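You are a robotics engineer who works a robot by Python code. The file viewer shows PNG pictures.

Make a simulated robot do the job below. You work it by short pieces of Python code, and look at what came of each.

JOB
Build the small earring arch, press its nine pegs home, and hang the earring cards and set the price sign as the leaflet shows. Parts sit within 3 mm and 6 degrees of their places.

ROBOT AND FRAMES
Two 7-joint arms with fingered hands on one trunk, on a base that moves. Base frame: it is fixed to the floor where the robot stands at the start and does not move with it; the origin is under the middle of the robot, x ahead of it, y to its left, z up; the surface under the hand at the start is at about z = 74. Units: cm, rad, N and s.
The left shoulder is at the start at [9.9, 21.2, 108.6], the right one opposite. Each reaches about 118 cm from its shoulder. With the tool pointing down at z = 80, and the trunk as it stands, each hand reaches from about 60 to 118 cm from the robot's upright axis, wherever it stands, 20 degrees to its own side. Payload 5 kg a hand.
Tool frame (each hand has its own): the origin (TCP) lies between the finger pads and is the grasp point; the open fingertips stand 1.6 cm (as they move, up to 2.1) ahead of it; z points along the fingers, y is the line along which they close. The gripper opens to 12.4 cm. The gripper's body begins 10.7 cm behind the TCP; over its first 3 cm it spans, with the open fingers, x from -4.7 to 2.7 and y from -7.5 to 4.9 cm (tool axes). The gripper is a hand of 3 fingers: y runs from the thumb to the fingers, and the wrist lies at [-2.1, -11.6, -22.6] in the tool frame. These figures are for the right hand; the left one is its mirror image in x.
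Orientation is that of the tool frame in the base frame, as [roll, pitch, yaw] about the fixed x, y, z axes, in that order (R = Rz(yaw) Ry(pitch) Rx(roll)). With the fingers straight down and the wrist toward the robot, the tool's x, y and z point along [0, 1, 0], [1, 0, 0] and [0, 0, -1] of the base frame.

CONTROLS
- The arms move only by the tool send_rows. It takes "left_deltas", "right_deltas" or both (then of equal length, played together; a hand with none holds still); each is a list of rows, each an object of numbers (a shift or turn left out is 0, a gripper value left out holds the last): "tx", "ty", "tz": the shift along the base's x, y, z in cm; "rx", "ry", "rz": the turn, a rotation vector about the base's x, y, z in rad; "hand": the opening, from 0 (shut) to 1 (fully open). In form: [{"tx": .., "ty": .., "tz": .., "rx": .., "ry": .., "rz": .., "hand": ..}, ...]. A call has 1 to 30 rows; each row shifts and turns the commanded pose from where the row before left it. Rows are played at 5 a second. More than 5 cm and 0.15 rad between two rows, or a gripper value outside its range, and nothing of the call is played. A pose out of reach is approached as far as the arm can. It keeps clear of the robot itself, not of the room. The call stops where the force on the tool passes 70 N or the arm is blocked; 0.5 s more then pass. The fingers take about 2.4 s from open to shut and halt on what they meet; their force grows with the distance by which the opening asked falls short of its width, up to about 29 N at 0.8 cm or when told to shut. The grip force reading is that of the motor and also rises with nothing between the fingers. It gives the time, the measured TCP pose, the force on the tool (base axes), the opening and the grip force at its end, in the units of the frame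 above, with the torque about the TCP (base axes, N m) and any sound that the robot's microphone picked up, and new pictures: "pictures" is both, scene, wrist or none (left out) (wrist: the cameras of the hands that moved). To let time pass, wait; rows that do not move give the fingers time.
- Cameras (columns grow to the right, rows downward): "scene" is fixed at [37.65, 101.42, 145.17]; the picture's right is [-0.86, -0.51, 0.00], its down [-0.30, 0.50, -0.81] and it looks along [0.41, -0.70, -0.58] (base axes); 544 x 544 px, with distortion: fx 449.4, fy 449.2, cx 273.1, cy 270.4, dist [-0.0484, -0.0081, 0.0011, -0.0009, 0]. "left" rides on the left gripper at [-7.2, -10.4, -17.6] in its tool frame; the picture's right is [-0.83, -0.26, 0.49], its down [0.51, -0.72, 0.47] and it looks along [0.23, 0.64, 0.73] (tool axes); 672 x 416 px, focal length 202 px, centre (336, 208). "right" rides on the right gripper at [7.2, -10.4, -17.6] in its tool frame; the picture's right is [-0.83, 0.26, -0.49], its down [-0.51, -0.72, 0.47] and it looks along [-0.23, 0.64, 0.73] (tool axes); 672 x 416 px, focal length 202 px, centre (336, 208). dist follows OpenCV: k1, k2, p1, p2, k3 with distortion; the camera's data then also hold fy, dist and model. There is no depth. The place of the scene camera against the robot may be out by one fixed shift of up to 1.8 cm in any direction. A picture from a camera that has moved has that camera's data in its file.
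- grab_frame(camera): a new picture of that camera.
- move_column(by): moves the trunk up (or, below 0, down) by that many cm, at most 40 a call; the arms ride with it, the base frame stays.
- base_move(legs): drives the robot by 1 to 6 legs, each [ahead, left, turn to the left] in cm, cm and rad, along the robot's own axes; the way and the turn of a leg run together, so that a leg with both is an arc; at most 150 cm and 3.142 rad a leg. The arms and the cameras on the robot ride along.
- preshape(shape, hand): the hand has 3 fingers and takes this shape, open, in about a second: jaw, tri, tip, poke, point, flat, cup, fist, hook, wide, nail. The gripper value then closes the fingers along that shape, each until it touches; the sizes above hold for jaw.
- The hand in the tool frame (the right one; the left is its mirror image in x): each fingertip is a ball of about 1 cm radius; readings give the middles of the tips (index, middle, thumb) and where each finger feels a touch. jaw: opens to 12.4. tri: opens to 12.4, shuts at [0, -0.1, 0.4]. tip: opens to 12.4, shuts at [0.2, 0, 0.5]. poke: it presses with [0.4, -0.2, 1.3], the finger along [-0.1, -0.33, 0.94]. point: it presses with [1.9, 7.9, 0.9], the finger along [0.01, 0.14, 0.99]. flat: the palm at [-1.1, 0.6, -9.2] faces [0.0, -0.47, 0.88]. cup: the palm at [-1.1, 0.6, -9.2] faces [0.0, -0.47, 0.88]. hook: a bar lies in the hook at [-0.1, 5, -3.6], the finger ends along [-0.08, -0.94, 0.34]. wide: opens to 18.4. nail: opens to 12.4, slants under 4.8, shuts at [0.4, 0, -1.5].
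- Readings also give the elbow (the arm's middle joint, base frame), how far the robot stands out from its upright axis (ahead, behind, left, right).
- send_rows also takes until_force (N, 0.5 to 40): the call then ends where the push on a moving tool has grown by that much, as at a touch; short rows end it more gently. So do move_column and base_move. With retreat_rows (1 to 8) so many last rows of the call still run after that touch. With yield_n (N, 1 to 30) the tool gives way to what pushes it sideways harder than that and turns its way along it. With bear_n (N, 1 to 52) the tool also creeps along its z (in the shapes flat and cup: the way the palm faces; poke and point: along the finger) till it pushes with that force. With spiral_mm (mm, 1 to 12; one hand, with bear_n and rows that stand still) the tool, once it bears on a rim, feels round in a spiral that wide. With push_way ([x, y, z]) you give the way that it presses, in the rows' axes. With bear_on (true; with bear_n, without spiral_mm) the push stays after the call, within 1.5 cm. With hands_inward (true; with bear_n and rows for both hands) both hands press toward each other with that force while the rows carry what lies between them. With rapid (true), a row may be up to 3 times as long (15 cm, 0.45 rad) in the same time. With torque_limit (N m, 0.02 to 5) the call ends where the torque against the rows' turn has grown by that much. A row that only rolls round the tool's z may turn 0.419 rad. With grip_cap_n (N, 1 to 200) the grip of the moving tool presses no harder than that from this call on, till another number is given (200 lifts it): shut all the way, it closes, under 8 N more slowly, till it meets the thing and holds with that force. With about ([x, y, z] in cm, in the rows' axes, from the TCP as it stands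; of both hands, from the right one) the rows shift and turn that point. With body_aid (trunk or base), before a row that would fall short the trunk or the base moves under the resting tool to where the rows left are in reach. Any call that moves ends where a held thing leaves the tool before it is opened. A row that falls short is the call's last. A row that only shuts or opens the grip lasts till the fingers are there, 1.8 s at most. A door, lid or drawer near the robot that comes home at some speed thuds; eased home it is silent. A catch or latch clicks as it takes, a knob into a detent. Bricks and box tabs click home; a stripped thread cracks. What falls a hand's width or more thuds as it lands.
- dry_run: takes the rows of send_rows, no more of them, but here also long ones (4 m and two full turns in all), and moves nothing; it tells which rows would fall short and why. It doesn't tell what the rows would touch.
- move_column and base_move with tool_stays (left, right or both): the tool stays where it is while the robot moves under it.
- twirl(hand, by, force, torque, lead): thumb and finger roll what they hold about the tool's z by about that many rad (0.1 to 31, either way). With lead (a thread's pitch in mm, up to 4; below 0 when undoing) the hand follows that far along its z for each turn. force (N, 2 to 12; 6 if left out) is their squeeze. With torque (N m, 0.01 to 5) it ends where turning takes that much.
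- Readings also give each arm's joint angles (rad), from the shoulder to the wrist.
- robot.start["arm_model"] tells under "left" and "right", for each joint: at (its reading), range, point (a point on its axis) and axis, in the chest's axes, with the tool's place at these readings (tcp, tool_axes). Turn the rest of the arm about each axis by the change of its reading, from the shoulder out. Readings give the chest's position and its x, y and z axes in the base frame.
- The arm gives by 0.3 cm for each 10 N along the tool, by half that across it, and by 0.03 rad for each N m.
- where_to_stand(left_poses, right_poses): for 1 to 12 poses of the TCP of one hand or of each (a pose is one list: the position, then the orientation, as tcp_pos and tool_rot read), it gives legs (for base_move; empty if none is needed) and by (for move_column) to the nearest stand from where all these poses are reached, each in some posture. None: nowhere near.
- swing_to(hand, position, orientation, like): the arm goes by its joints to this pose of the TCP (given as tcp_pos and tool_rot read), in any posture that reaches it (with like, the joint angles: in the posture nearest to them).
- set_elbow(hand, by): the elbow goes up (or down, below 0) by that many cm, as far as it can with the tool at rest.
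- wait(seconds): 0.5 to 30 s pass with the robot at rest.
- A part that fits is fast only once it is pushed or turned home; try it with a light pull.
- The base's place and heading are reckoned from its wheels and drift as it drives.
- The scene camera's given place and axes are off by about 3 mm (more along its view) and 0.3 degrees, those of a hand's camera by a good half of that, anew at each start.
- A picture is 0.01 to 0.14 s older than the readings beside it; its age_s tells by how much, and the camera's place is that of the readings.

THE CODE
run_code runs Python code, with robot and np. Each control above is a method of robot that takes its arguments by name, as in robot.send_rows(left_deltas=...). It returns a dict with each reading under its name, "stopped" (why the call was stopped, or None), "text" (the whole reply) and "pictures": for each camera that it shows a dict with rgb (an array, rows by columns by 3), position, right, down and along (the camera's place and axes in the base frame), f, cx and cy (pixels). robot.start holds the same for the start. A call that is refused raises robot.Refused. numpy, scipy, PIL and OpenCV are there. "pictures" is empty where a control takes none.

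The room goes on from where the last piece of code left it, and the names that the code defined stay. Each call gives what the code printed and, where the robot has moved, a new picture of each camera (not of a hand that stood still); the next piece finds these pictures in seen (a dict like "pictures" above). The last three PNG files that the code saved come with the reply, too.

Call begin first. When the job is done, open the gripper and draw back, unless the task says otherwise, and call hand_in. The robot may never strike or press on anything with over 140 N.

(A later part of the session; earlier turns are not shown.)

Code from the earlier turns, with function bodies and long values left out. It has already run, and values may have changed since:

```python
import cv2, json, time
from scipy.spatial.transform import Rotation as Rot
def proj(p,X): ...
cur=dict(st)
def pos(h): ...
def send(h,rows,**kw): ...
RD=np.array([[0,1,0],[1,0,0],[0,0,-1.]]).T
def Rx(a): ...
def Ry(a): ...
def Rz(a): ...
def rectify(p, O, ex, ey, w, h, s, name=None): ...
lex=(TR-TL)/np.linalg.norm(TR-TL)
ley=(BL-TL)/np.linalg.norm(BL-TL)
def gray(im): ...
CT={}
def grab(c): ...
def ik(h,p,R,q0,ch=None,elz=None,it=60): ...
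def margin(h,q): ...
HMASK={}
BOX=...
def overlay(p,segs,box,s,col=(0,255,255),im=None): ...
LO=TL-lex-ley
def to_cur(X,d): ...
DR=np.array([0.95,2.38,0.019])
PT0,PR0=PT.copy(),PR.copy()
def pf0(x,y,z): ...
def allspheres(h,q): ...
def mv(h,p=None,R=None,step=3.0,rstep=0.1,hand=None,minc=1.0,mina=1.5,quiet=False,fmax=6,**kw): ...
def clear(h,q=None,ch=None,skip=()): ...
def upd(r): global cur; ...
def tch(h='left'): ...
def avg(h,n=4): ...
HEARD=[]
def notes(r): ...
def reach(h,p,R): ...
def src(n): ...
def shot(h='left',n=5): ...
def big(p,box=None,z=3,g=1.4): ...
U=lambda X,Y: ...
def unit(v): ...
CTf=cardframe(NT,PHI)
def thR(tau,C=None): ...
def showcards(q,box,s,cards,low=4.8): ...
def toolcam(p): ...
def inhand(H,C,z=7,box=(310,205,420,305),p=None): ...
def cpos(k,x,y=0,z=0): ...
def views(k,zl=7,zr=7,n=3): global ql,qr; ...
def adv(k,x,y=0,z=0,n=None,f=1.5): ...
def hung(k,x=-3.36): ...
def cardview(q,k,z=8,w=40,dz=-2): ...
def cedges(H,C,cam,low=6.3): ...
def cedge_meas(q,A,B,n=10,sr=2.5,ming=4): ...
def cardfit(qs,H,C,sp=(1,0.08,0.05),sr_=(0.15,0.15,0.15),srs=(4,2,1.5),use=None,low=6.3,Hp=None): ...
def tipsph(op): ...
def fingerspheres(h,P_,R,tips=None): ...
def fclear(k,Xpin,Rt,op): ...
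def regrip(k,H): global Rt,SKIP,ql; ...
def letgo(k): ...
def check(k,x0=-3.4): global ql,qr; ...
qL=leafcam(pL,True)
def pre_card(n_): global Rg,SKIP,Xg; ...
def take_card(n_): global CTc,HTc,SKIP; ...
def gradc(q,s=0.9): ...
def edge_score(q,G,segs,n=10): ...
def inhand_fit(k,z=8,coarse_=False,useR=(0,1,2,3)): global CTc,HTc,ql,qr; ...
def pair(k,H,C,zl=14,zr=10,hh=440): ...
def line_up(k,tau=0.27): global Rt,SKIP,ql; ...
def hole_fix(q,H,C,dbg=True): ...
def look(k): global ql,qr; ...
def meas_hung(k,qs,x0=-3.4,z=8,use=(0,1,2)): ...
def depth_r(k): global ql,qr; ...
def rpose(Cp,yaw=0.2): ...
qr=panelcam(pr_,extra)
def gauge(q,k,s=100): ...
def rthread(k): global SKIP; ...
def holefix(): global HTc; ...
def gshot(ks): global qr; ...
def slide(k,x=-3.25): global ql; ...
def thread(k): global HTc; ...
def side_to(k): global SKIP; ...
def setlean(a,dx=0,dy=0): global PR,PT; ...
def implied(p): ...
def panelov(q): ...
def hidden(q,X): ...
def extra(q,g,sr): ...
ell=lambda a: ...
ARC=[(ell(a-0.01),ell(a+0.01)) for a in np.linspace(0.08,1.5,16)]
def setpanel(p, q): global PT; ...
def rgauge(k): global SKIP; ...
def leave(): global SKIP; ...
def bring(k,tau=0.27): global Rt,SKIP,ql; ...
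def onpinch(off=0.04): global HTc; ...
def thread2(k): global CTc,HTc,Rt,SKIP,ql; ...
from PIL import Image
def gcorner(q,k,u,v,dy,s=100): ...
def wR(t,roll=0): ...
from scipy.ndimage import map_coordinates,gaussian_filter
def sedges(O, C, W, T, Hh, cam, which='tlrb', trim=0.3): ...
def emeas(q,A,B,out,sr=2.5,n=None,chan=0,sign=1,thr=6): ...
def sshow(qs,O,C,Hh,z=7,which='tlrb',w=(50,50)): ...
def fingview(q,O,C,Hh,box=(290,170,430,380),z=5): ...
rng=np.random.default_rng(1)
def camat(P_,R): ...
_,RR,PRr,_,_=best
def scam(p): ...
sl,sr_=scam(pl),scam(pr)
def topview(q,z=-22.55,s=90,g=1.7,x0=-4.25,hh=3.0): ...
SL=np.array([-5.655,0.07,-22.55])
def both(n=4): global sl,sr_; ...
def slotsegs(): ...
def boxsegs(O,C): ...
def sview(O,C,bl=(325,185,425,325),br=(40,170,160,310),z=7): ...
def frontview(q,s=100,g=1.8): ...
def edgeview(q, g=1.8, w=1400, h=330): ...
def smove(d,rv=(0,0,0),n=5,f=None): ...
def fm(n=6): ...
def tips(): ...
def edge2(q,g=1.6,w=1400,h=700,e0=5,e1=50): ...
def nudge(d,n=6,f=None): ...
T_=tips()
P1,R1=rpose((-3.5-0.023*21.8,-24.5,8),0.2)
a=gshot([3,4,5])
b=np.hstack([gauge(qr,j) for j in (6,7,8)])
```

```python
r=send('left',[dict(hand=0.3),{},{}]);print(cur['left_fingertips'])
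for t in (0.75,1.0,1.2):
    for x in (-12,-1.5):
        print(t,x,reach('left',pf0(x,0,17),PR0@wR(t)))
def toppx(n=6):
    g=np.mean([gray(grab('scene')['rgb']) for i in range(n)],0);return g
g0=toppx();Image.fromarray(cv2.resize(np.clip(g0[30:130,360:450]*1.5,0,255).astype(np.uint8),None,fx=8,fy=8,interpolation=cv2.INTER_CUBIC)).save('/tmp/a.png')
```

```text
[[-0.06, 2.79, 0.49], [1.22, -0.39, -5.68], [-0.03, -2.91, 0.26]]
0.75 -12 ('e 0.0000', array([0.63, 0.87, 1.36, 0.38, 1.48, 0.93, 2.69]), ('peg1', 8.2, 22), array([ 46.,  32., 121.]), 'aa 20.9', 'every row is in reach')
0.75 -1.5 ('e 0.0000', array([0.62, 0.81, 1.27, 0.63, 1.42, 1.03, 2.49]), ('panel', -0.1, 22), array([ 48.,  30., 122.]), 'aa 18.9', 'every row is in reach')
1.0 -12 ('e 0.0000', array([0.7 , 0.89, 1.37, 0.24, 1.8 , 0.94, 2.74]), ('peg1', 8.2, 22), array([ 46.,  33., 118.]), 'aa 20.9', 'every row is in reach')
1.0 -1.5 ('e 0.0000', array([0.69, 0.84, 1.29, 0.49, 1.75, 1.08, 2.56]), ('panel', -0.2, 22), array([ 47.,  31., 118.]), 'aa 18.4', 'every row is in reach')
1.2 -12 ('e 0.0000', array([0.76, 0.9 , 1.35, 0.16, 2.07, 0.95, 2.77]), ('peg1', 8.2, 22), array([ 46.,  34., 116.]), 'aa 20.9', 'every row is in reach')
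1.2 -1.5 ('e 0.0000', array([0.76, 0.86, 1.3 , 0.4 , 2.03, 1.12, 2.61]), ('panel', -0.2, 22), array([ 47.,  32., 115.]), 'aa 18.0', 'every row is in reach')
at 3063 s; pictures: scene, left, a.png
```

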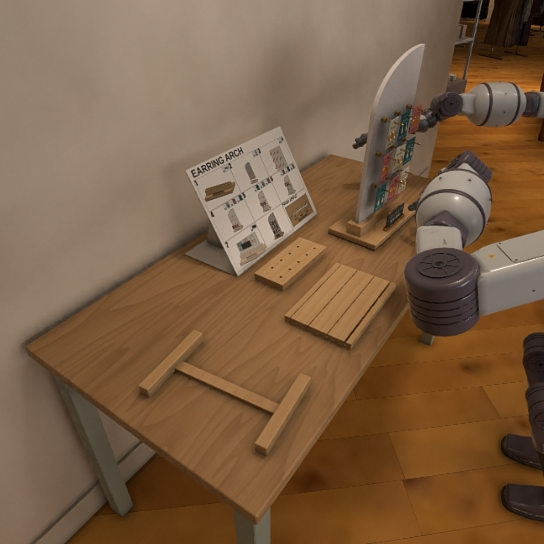

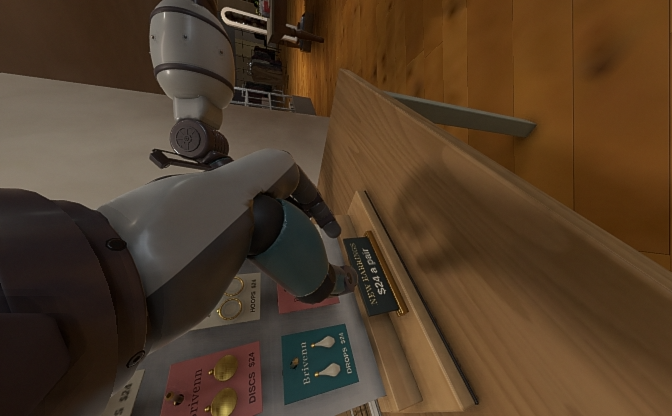

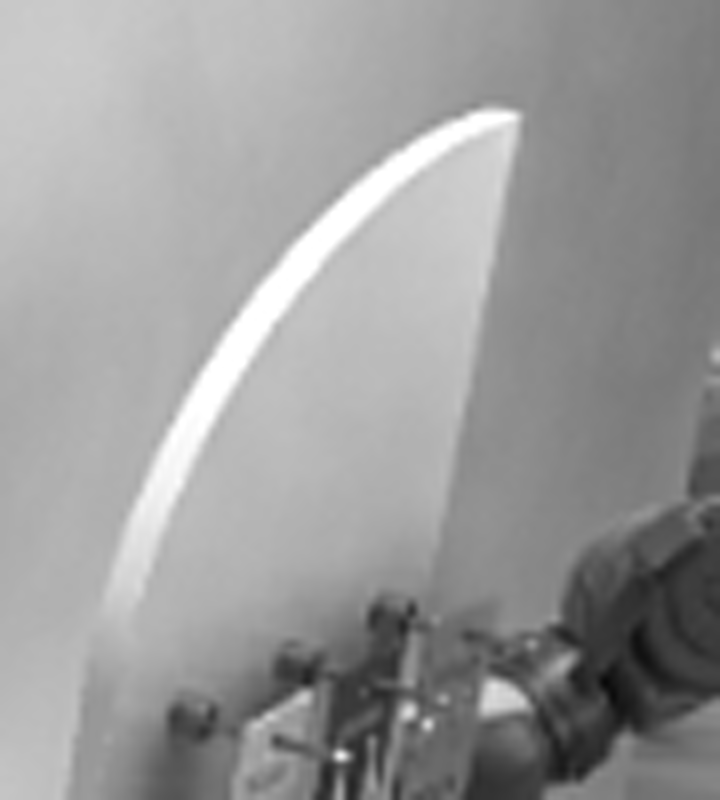

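```python
SKIP=set();Rp=PR0@wR(0.85)
mv('left',pf0(-13,0,-10),PR0@wR(0.75),step=2,quiet=True)
mv('left',pf0(-13,-2,16.5),PR0@wR(0.75),step=2.5,quiet=True)
mv('left',pf0(-4,-2.5,16.5),Rp,step=1.5)
def leanpx(n=4):
    g=toppx(n);a=gaussian_filter(g,0.7);out=[]
    for v in range(56,80,2):   # outer side of the bright arc
        u0=int(np.interp(v,[56,80],[398,380.5]));row=a[v,u0-10:u0+8];d=np.gradient(row);i=d[1:-1].argmax()+1;out.append(u0-10+i+0.5*(d[i-1]-d[i+1])/(d[i-1]-2*d[i]+d[i+1]))
    return np.mean(out)
L0=leanpx();print(L0,leanpx(),tips())
pr0=avg('right',4)
```

```text
left at [ 67.18 -27.08 116.27] clr ('panel', 2.2, 22) aa 16.7 el [48.85, 28.66, 118.19] mj 0.52
391.378449946021 391.379680187131 [[-3.58  -5.304 16.272]
 [-3.61   0.457 16.394]]
at 3070 s; pictures: scene, left
```

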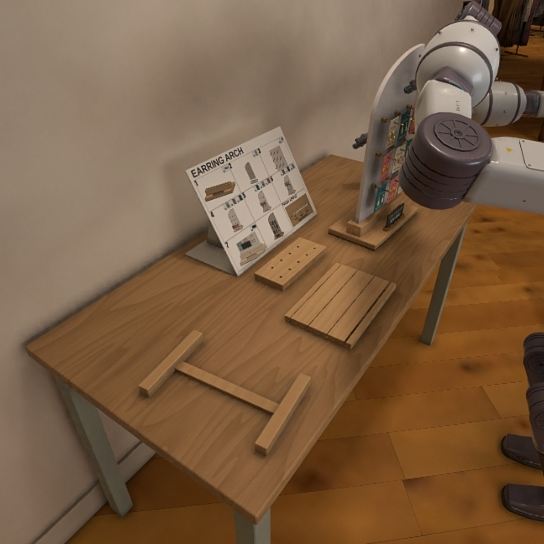

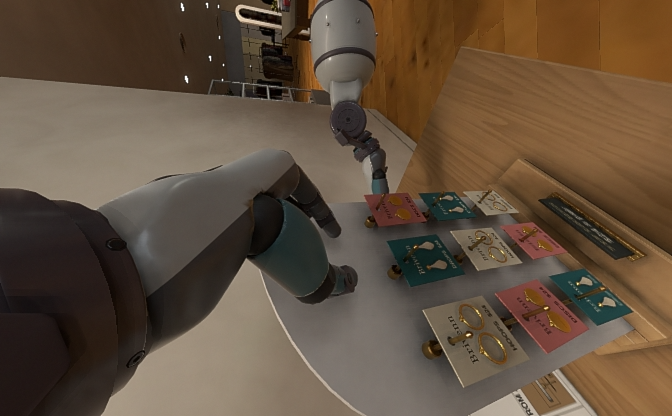

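```python
r=nudge([1.3,0,0],8,2.5);print(tips()[:,0],tch(),leanpx(2)-L0)
for i in range(8):
    r=nudge([0.2,0,0],5);dl=leanpx(2)-L0;F=fm(1)[0];print(tips()[:,0].round(2),tch(),round(dl,2),F)
    if dl<-2.8 or abs(F[0])>2: break
```

```text
[-2.194 -2.215] None -0.0028568363437670996
[-2.01 -2.1 ] None -0.15 [0.05 0.1  0.07]
[-1.87 -1.98] None -1.0 [-0.29  0.05  0.47]
[-1.73 -1.86] None -1.99 [-0.01  0.09  0.11]
[-1.5  -1.61] None -2.56 [-0.09 -0.04  0.17]
[-1.28 -1.38] None -3.48 [-0.27  0.16 -0.17]
at 3086 s; pictures: scene, left
```

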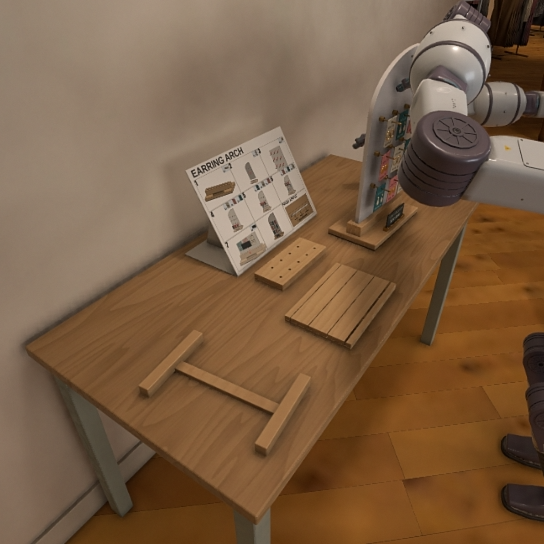

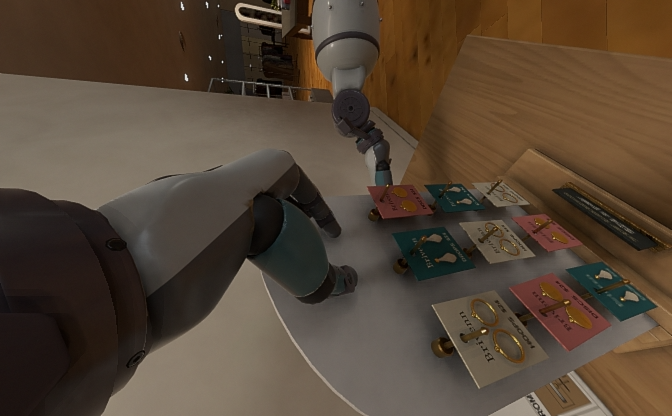

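```python
s_=grab('scene')
def predpx(a):
    f=np.array([0.6,0,-21.8]);Rr=PR0@Ry(a);T=PT0+PR0@f-Rr@f
    X=np.array([T+Rr@(np.array(p_[0])+[1.2,0,0]) for p_ in ARC]);c=np.array([75.,-10,0]);Xo=(X-c)@Rz(DR[2]).T+c+[DR[0],DR[1],0];uv=proj(s_,Xo);o=np.argsort(uv[:,1]);return np.interp(np.arange(56,80,2),uv[o,1],uv[o,0]).mean()
print(predpx(-0.023),predpx(0),predpx(0)-predpx(-0.023))
for i in range(3):
    r=nudge([-0.2,0,0],6);print(tips()[:,0].round(2),round(leanpx(2)-L0,2))
for i in range(3):
    upd(robot.wait(seconds=4));print(cur['t'] if 't' in cur else '',round(leanpx(2)-L0,2))
```

```text
392.5019019475551 388.5102768830963 -3.9916250644587876
[-1.33 -1.45] -3.08
[-1.58 -1.69] -2.33
[-1.76 -1.87] -1.35
3097.6 -1.35
3101.6 -1.35
3105.6 -1.35
at 3106 s; pictures: scene, left
```

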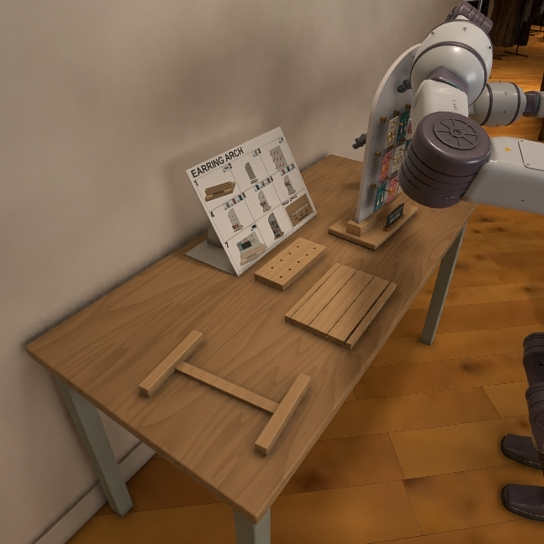

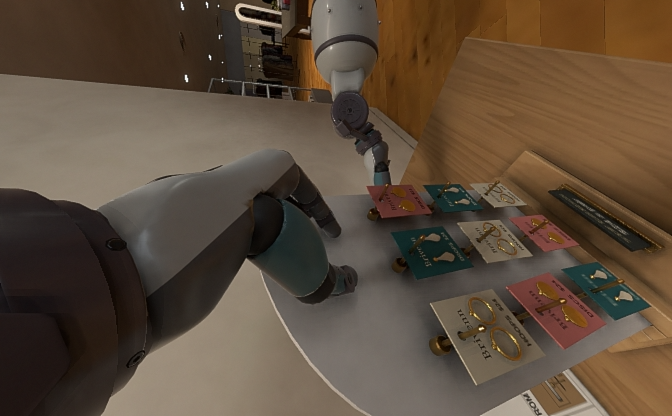

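```python
for i in range(8):
    r=nudge([0.18,0,0],5);dl=leanpx(2)-L0;F=fm(2)[0];print(tips()[:,0].round(2),round(dl,2),F)
    if dl<-5.0 or abs(F[0])>1.5: break
print('back')
for i in range(5):
    r=nudge([-0.13,0,0],6);upd(robot.wait(seconds=1));print(tips()[:,0].round(2),round(leanpx(2)-L0,2))
```

```text
[-1.64 -1.76] -1.96 [-0.08 -0.05 -0.02]
[-1.46 -1.57] -2.93 [-0.1   0.02 -0.18]
[-1.09 -1.21] -4.17 [-0.16 -0.03  0.14]
[-1.16 -1.27] -4.73 [-0.62  0.17  0.08]
[-0.86 -0.97] -5.76 [-0.31  0.    0.32]
back
[-0.91 -1.02] -5.39
[-0.88 -0.98] -5.09
[-1.19 -1.3 ] -4.4
[-1.29 -1.4 ] -3.68
[-1.26 -1.37] -3.18
at 3138 s; pictures: scene, left
```

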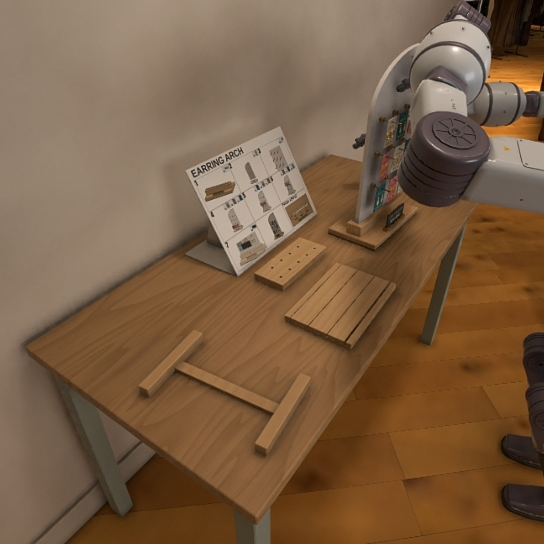

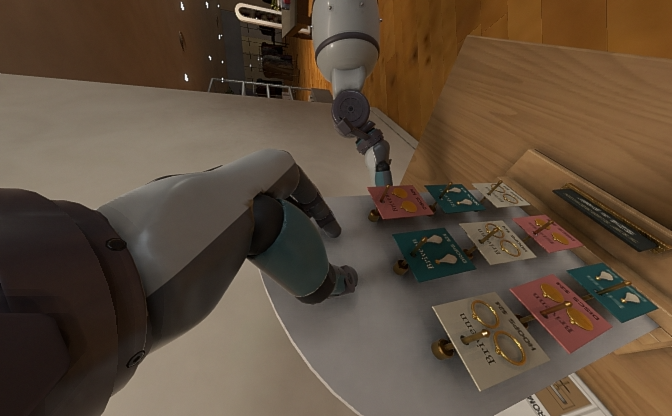

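```python
for i in range(6):
    r=nudge([-0.17,0,0],6);print(tips()[:,0].round(2),round(leanpx(2)-L0,2))
r=nudge([-3,0,0],6);print(round(leanpx(2)-L0,2))
print(HEARD)
```

```text
[-1.47 -1.58] -2.46
[-1.67 -1.77] -1.68
[-1.88 -1.99] -1.38
[-2.06 -2.16] -1.38
[-2.37 -2.48] -1.38
[-2.48 -2.58] -1.39
-1.39
['heard: snap']
at 3155 s; pictures: scene, left
```

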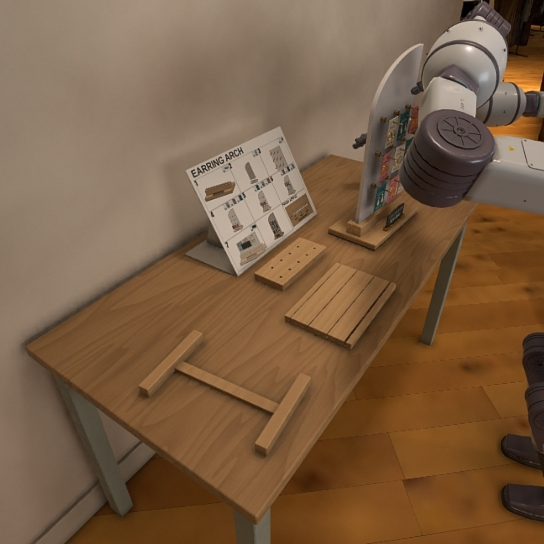

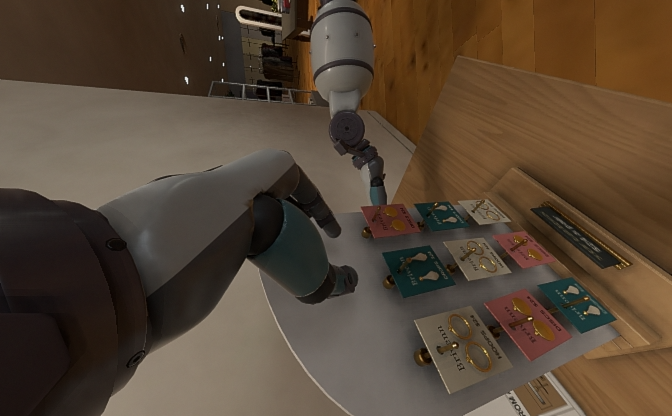

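```python
x_=tips()[:,0].max();r=nudge([-2.3-x_,0,0],10,2.5);print(tips()[:,0],round(leanpx(2)-L0,2))
for i in range(16):
    r=nudge([0.2,0,0],5);dl=leanpx(2)-L0;F=fm(2)[0];print(tips()[:,0].round(2),round(dl,2),F)
    if dl<-7.8 or abs(F[0])>1.3: break
print('back')
for i in range(9):
    r=nudge([-0.17,0,0],6);upd(robot.wait(seconds=0.5));print(tips()[:,0].round(2),round(leanpx(2)-L0,2))
```

```text
[-2.195 -2.303] -1.38
[-1.9  -2.01] -1.39 [-0.16 -0.22 -0.07]
[-1.78 -1.88] -1.41 [-0.12 -0.07 -0.17]
[-1.53 -1.64] -2.04 [-0.21 -0.13  0.02]
[-1.42 -1.53] -3.25 [-0.18 -0.04 -0.07]
[-1.05 -1.16] -4.14 [-0.4  -0.19 -0.2 ]
[-0.98 -1.09] -5.07 [-0.07 -0.15  0.02]
[-0.78 -0.8 ] -6.08 [-0.19  0.05 -0.04]
[-0.62 -0.7 ] -6.75 [-0.34  0.11  0.12]
[-0.48 -0.52] -7.9 [ 0.11 -0.01  0.  ]
back
[-0.49 -0.54] -7.17
[-0.53 -0.55] -6.45
[-0.92 -0.94] -5.66
[-1.09 -1.1 ] -4.61
[-1.19 -1.26] -3.98
[-1.4  -1.46] -3.45
[-1.38 -1.45] -3.45
[-1.65 -1.73] -3.46
[-1.93 -1.99] -3.47
at 3213 s; pictures: scene, left
```

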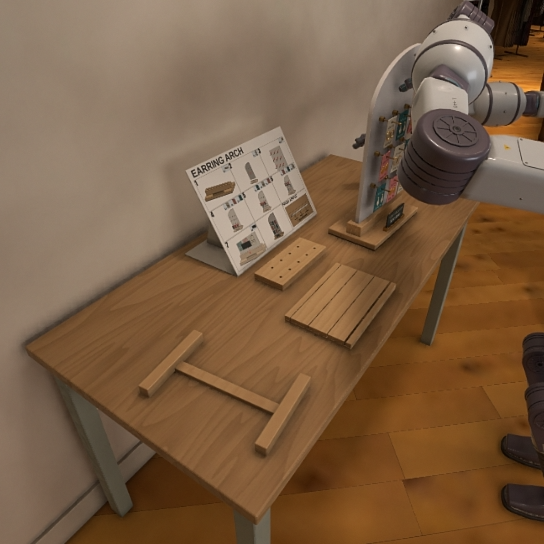

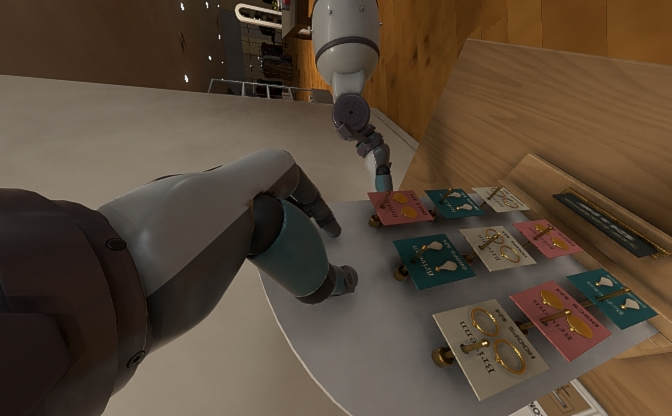

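```python
r=nudge([-3,0,0],6);print(round(leanpx(3)-L0,2))
for i in range(3):
    r=upd(robot.wait(seconds=10));notes(r);print(cur['t'],round(leanpx(3)-L0,3))
```

```text
-3.46
3225.5 -3.461
3235.5 -3.462
3245.5 -3.462
at 3246 s; pictures: scene, left
```

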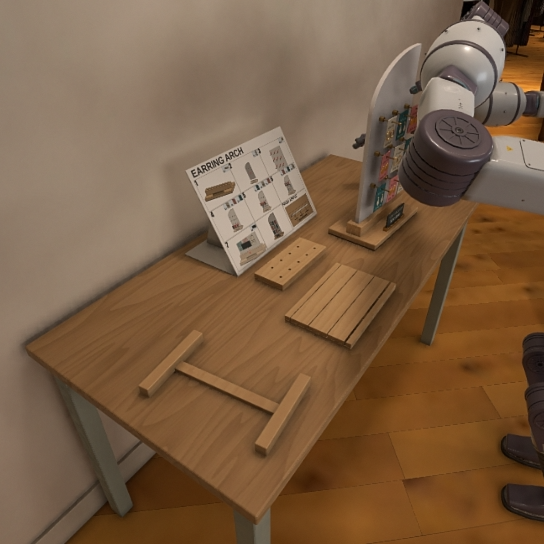

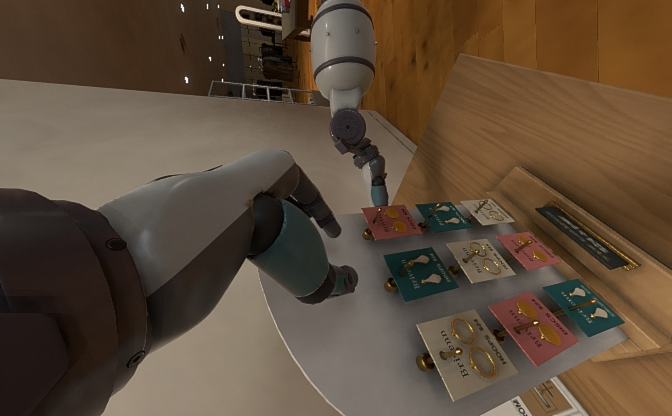

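```python
setlean(-0.003);SKIP=set()
mv('left',pf0(-12,4,15),PR0@wR(0.75),step=2,quiet=True)
def rg(x,z,y=-24.5): mv('right',*rpose((x,y,z),0.2),quiet=True)
rg(-3.45,17.5);a=gshot([0,1,2]);qa=qr
rg(-3.42,8);b=gshot([3,4,5]);qb=qr
rg(-3.4,-1.5);c=gshot([6,7,8]);qc=qr
Image.fromarray(np.vstack([a[230:700],b[230:700],c[230:700]])).save('/tmp/a.png')
print(qa['position'],qb['position'],qc['position'])
```

```text
[ -3.472 -24.499  17.566] [ -3.555 -24.394   8.115] [ -3.221 -24.449  -1.495]
at 3252 s; pictures: scene, right, left, a.png
```

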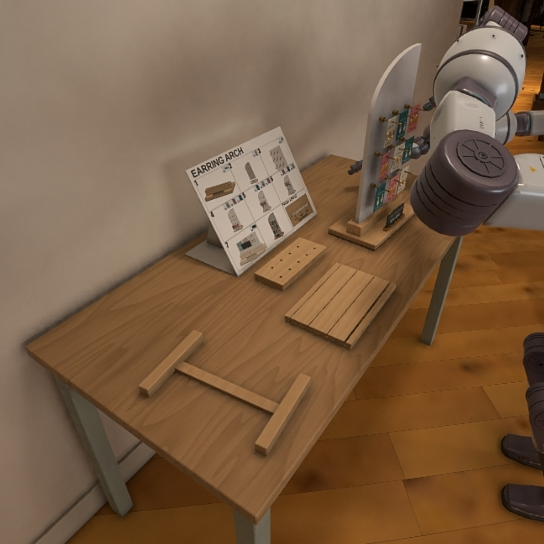

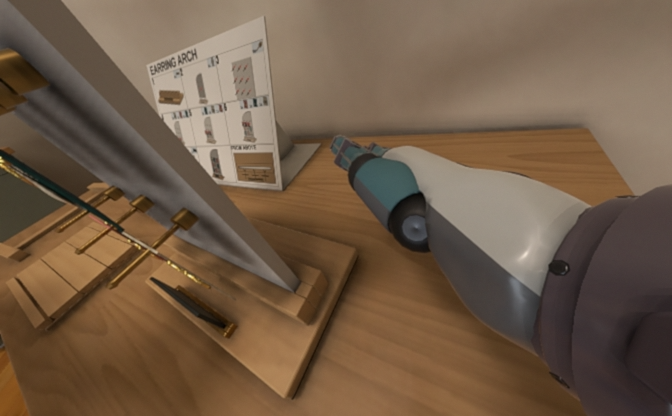

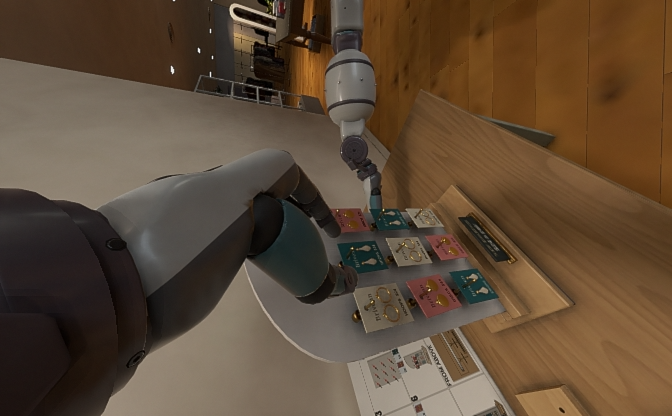

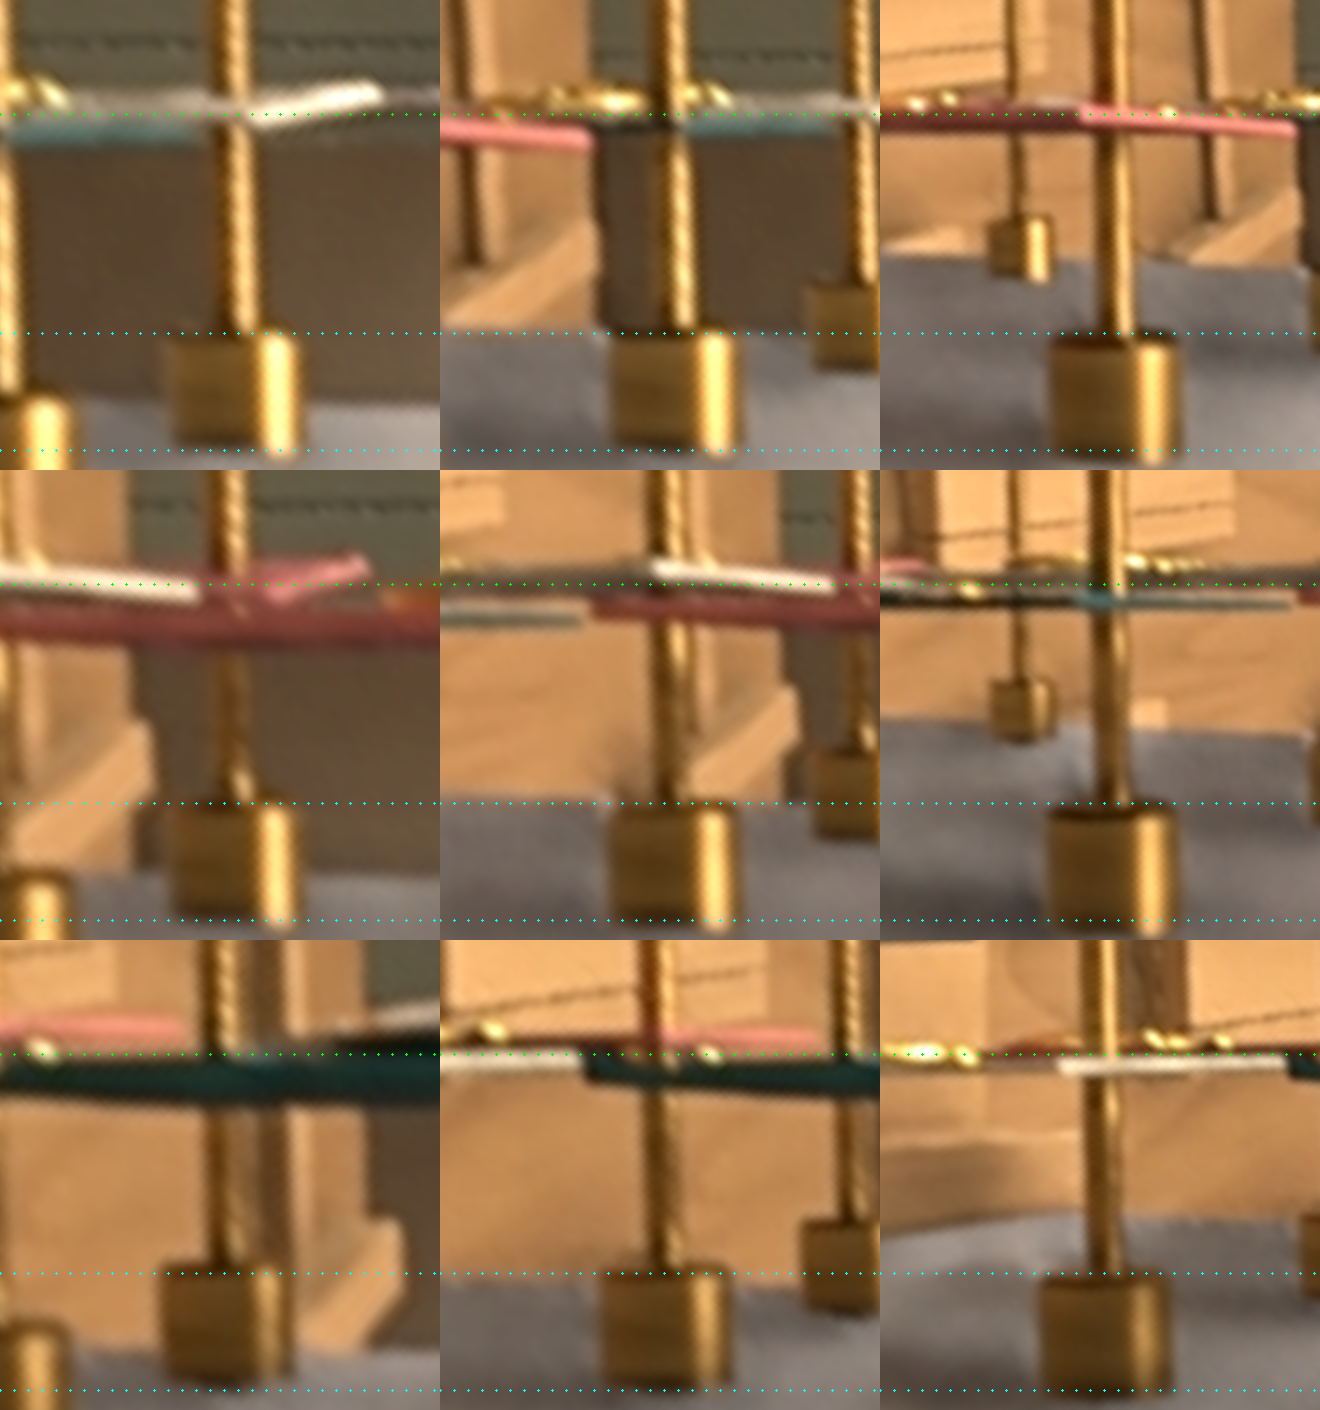

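```python
rg(-5.75,-1.5);sr_=scam(shot('right',4));T_=np.zeros((0,3))
im=big(sr_,(90,240,290,380),5,1.6);P=lambda x,y,z:SL+np.array([x,y,z])
overlay(sr_,[(P(x,-5.5,0),P(x,-5.5,4.05)) for x in (-.175,.175)]+[(P(x,-5.5,4.05),P(x,5.5,4.05)) for x in (-.175,.175)],(90,240,290,380),5,im=im)
Image.fromarray(im).save('/tmp/a.png')
mv('right',pos('right')+PR0@[0,-10,4],step=2.5,quiet=True)
SKIP=set()
mv('left',pf0(-13,14,8),PR0@Rz(-0.7)@RD@Rx(0.2),step=2.5,rstep=0.06,quiet=True)
mv('left',pf0(-11,22,0),PR0@thR(0.3,CTf),step=2.5,rstep=0.06,quiet=True)
p=shot('left',5);q=scam(p);qq=dict(q);qq['rgb']=np.clip(q['rgb']*1.6,0,255).astype(np.uint8)
Image.fromarray(rectify(qq,np.array([-3.4,16,14]),np.array([0,-1.,0]),np.array([0,0,-1.]),30,42,24)).save('/tmp/b.png')
```

```text
at 3266 s; pictures: scene, right, left, a.png, b.png
```

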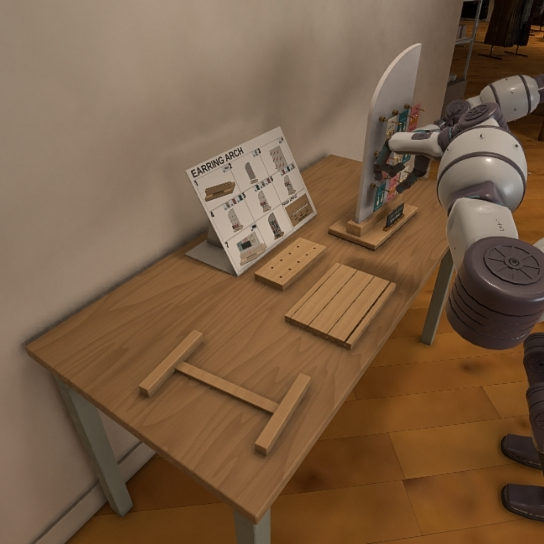

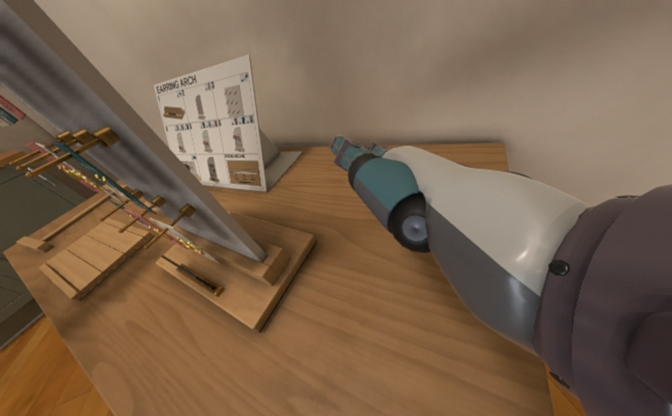

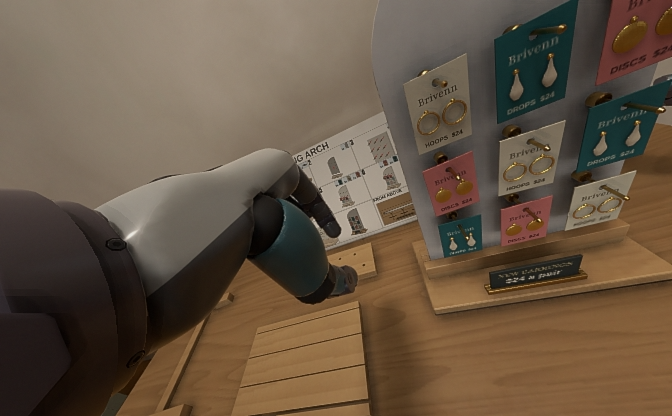

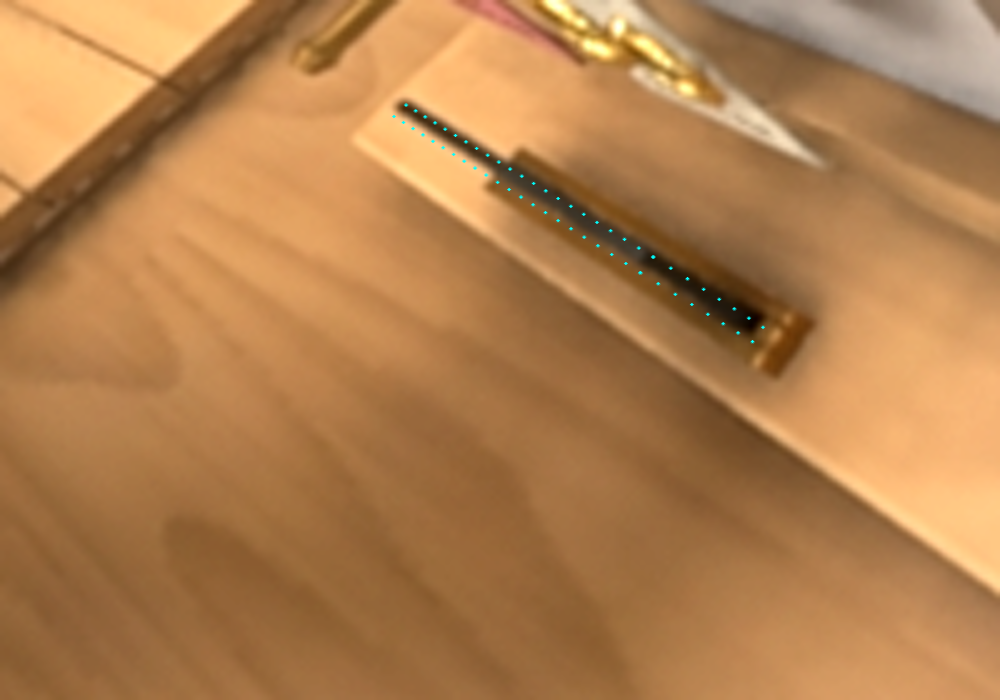

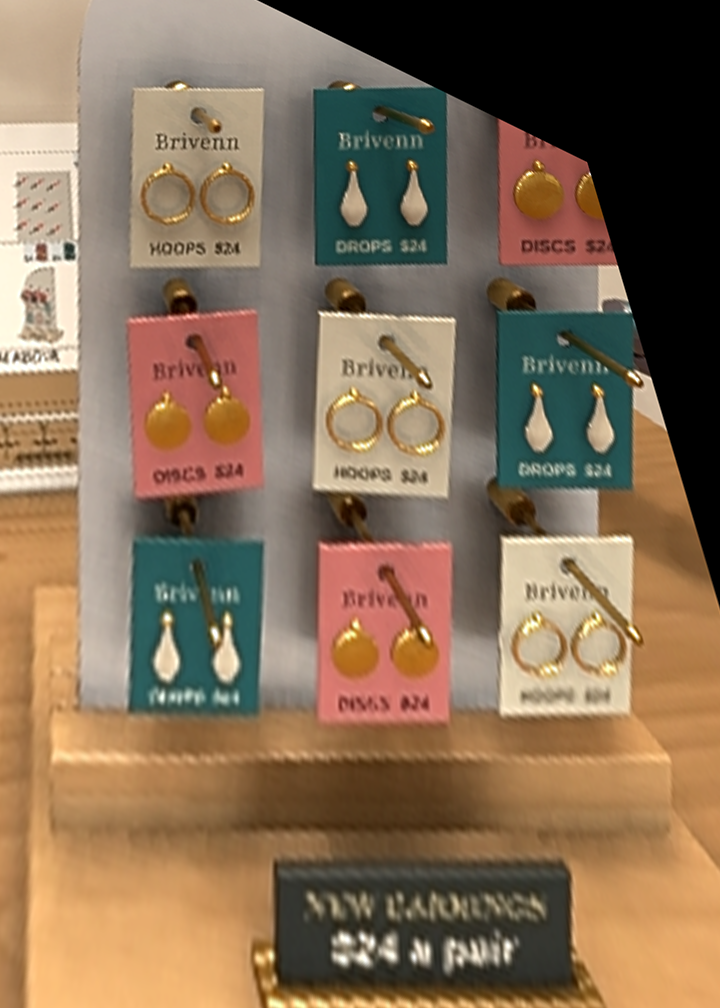

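```python
import time,glob,os
print(sorted([(os.path.basename(f),os.path.getsize(f)) for f in glob.glob('/tmp/*.png')+glob.glob('*.png')]))
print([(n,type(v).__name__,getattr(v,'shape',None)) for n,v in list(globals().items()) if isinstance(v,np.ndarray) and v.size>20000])
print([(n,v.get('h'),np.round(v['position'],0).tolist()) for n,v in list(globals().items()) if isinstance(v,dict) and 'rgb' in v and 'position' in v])
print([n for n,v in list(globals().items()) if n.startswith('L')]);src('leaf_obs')
```

```text
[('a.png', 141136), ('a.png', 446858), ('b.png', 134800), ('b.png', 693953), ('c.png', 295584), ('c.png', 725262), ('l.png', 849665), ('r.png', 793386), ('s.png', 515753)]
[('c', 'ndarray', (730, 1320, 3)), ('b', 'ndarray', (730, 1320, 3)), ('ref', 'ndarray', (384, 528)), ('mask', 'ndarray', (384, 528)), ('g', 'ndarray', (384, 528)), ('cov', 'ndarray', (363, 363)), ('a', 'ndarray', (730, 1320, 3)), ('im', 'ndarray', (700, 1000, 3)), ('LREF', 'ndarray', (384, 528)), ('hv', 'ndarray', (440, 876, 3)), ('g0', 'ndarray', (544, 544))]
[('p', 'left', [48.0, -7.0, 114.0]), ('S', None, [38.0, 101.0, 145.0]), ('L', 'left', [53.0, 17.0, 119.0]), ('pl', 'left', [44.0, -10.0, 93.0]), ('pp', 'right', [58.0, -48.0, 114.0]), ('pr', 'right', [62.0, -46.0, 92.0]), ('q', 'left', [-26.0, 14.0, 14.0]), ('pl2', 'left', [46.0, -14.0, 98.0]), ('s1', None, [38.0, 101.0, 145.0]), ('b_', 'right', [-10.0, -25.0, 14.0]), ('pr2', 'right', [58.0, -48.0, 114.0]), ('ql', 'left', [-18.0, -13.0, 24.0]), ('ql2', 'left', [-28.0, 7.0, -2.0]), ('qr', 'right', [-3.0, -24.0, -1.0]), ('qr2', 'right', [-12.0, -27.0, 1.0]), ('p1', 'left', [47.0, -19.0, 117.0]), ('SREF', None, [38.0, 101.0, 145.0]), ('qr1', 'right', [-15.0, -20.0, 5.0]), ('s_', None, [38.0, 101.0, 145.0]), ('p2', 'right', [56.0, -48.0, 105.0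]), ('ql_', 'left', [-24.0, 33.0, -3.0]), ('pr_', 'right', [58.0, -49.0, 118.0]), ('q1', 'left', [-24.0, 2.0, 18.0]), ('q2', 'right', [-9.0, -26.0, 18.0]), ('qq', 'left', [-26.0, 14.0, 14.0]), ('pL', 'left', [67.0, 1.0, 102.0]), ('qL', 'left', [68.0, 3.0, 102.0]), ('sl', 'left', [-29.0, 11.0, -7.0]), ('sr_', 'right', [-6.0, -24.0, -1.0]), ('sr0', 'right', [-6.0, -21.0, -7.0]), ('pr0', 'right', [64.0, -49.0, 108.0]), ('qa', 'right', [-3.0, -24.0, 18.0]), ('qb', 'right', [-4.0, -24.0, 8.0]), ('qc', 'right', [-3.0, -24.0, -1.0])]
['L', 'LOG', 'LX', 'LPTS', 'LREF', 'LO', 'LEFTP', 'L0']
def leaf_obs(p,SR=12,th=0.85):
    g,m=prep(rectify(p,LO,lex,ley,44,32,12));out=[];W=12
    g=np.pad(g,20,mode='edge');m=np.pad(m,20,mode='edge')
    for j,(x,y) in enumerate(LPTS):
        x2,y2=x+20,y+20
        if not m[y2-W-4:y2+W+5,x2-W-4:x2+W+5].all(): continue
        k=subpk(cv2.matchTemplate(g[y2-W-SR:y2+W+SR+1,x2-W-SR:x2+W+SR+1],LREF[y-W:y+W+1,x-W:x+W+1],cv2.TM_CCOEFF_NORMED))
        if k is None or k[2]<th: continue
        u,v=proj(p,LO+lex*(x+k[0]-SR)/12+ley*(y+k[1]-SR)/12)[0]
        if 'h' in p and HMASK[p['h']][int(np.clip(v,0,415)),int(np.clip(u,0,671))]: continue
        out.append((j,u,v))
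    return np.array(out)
at 3266 s; pictures: none, as the robot has not moved
```

```python
qq=dict(qL);qq['rgb']=np.clip(qL['rgb']*1.3,0,255).astype(np.uint8)
Image.fromarray(rectify(qq,LO,lex,ley,44,32,28)).save('/tmp/a.png')
Image.fromarray(rectify(qq,LO+lex*27.5+ley*21,lex,ley,15,10,90)).save('/tmp/b.png')
```

```text
at 3266 s; pictures: a.png, b.png
```

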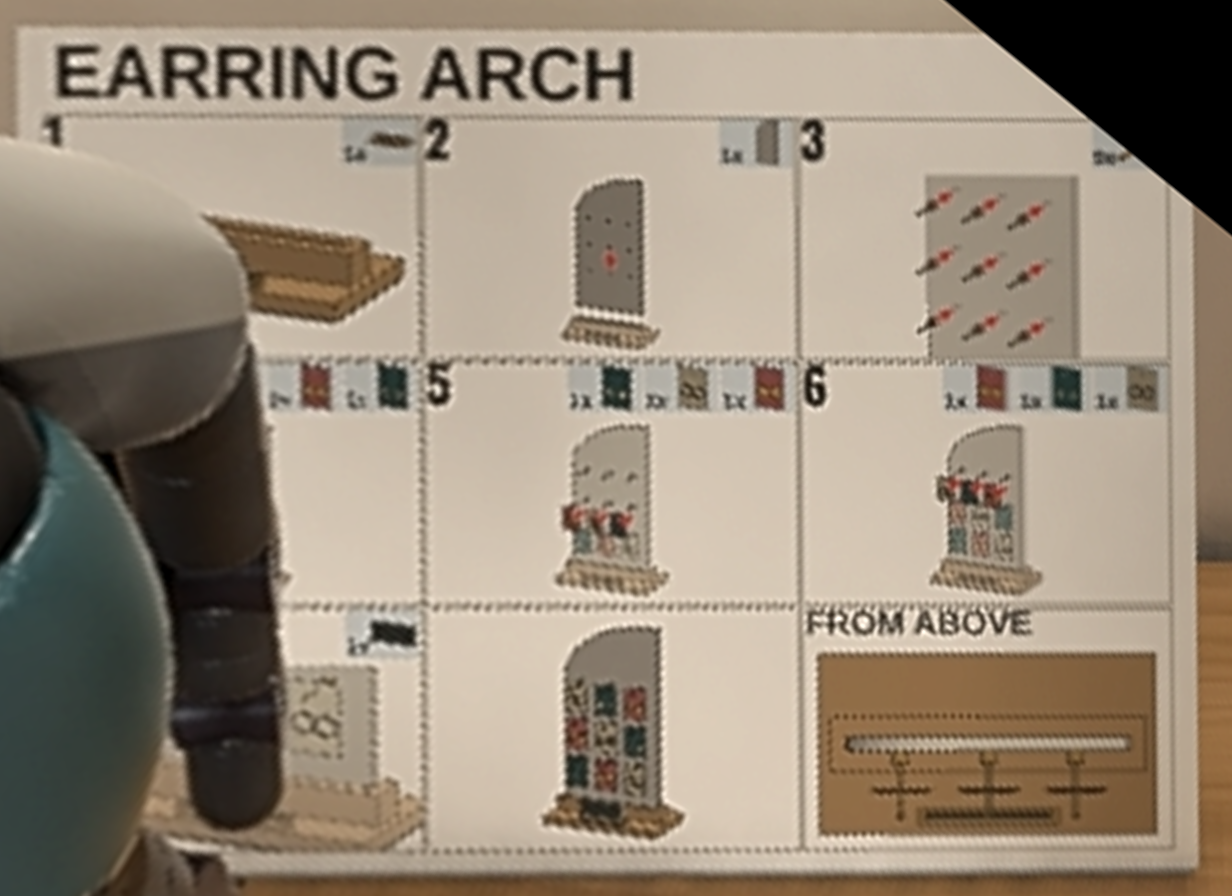

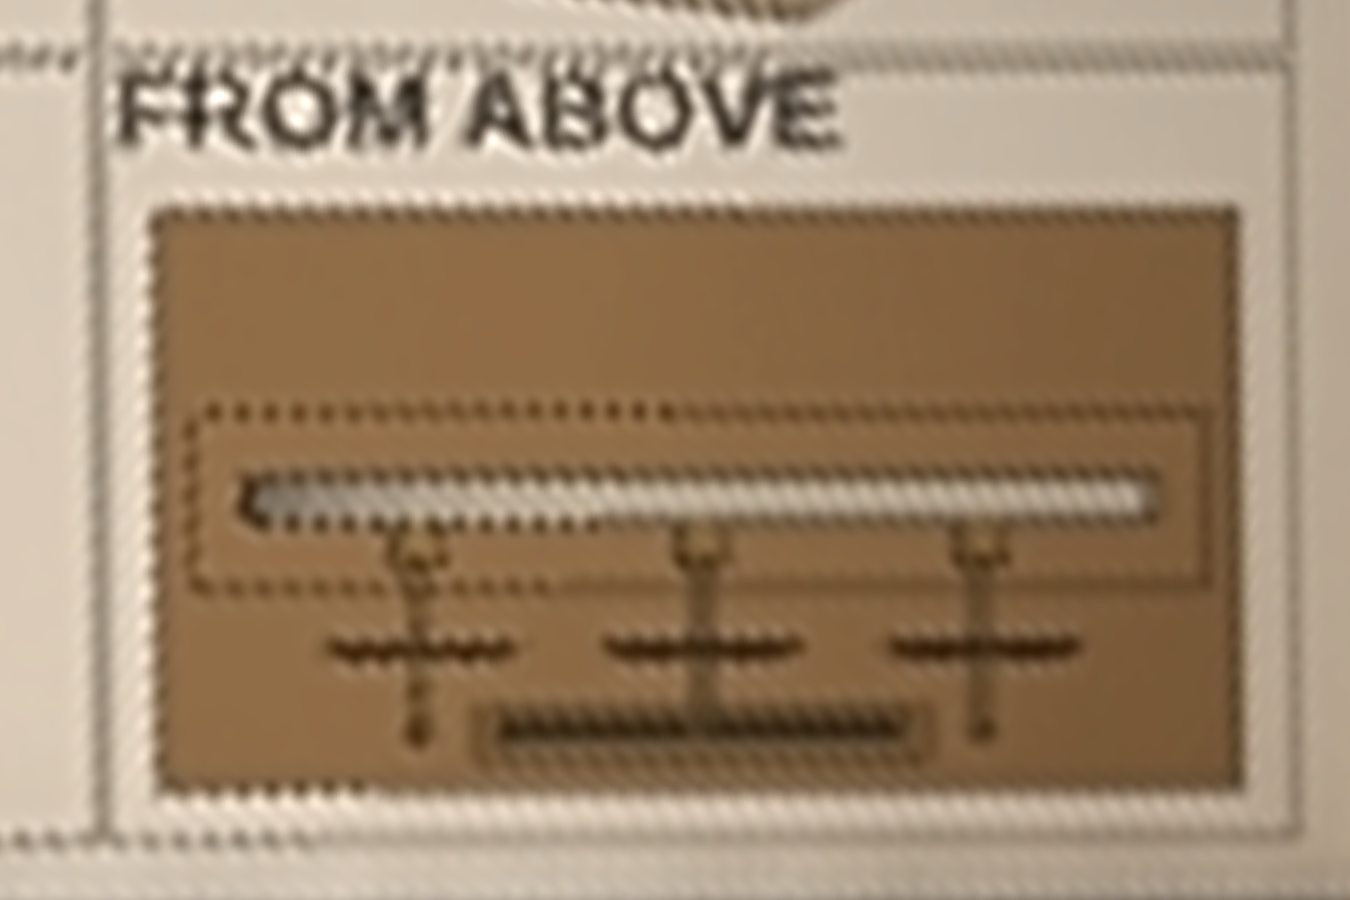

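```python
Xt=LO+lex*35.2+ley*27.3;nL=np.cross(lex,ley);nL*=-np.sign(nL[0]);print(Xt,lex,ley,nL)
Xc=to_cur(Xt,DR);Q_=Rz(-DR[2]);nc=Q_@nL;exc=Q_@lex;eyc=Q_@ley
def camat(P_,R,h='left'): 
    M=CT[h][1]@R.T;return dict(position=P_+R@CT[h][0],right=M[0],down=M[1],along=M[2],f=202,cx=336,cy=208)
q0=np.array(cur['left_joint angles']);res=[];BL=BOX.pop('leaflet');SKIP={'cards'}
try:
  for i in range(6000):
    R=Rot.from_rotvec(rng.normal(0,0.45,3)).as_matrix()@RD@Rx(0.3);d=unit(nc+rng.normal(0,0.25,3));Cp=Xc+d*rng.uniform(14,24);P_=Cp-R@CT['left'][0];c=camat(P_,R)
    X=np.array([Xc+a*exc*5+b*eyc*2.6 for a in (-1,1) for b in (-1,1)])
    if ((X-Cp)@c['along']).min()<3: continue
    uv=proj(c,X)
    if uv[:,0].min()<20 or uv[:,0].max()>655 or uv[:,1].min()<12 or uv[:,1].max()>404: continue
    if HMASK['left'][uv[:,1].astype(int),uv[:,0].astype(int)].any(): continue
    J=np.array([proj(c,Xc+exc*.01)[0]-proj(c,Xc)[0],proj(c,Xc+eyc*.01)[0]-proj(c,Xc)[0]])*100;mag=abs(np.linalg.det(J))/np.linalg.norm(J[0])
    if mag<11: continue
    q,e,pts=ik('left',P_,R,q0,it=30)
    if e>1e-3 or margin('left',q).min()<0.15: continue
    A,ra=allspheres('left',q);dl=((A-Xc)@nc-ra).min();cl=clear('left',q)
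    if dl<3 or cl[1]<3.5: continue
    res.append((mag,P_,R,dl,cl,uv.mean(0),np.linalg.norm(Rot.from_matrix(R@RD.T).as_rotvec())))
finally: BOX['leaflet']=BL
res.sort(key=lambda a:-a[0]);print(len(res))
for a in res[:10]: print(round(a[0],1),a[1].round(0),round(a[3],1),a[4],a[5].round(0),round(a[6],2),a[2][:,2].round(2))
J=np.array([proj(qL,Xt+lex*.01)[0]-proj(qL,Xt)[0],proj(qL,Xt+ley*.01)[0]-proj(qL,Xt)[0]])*100;print('old',abs(np.linalg.det(J))/np.linalg.norm(J[0]))
```

```text
[ 93.9   -11.185  77.843] [-0.079 -0.997  0.006] [-0.496  0.041 -0.867] [-0.864  0.072  0.498]
0
old 6.476535321490052
at 3266 s; pictures: none, as the robot has not moved
```

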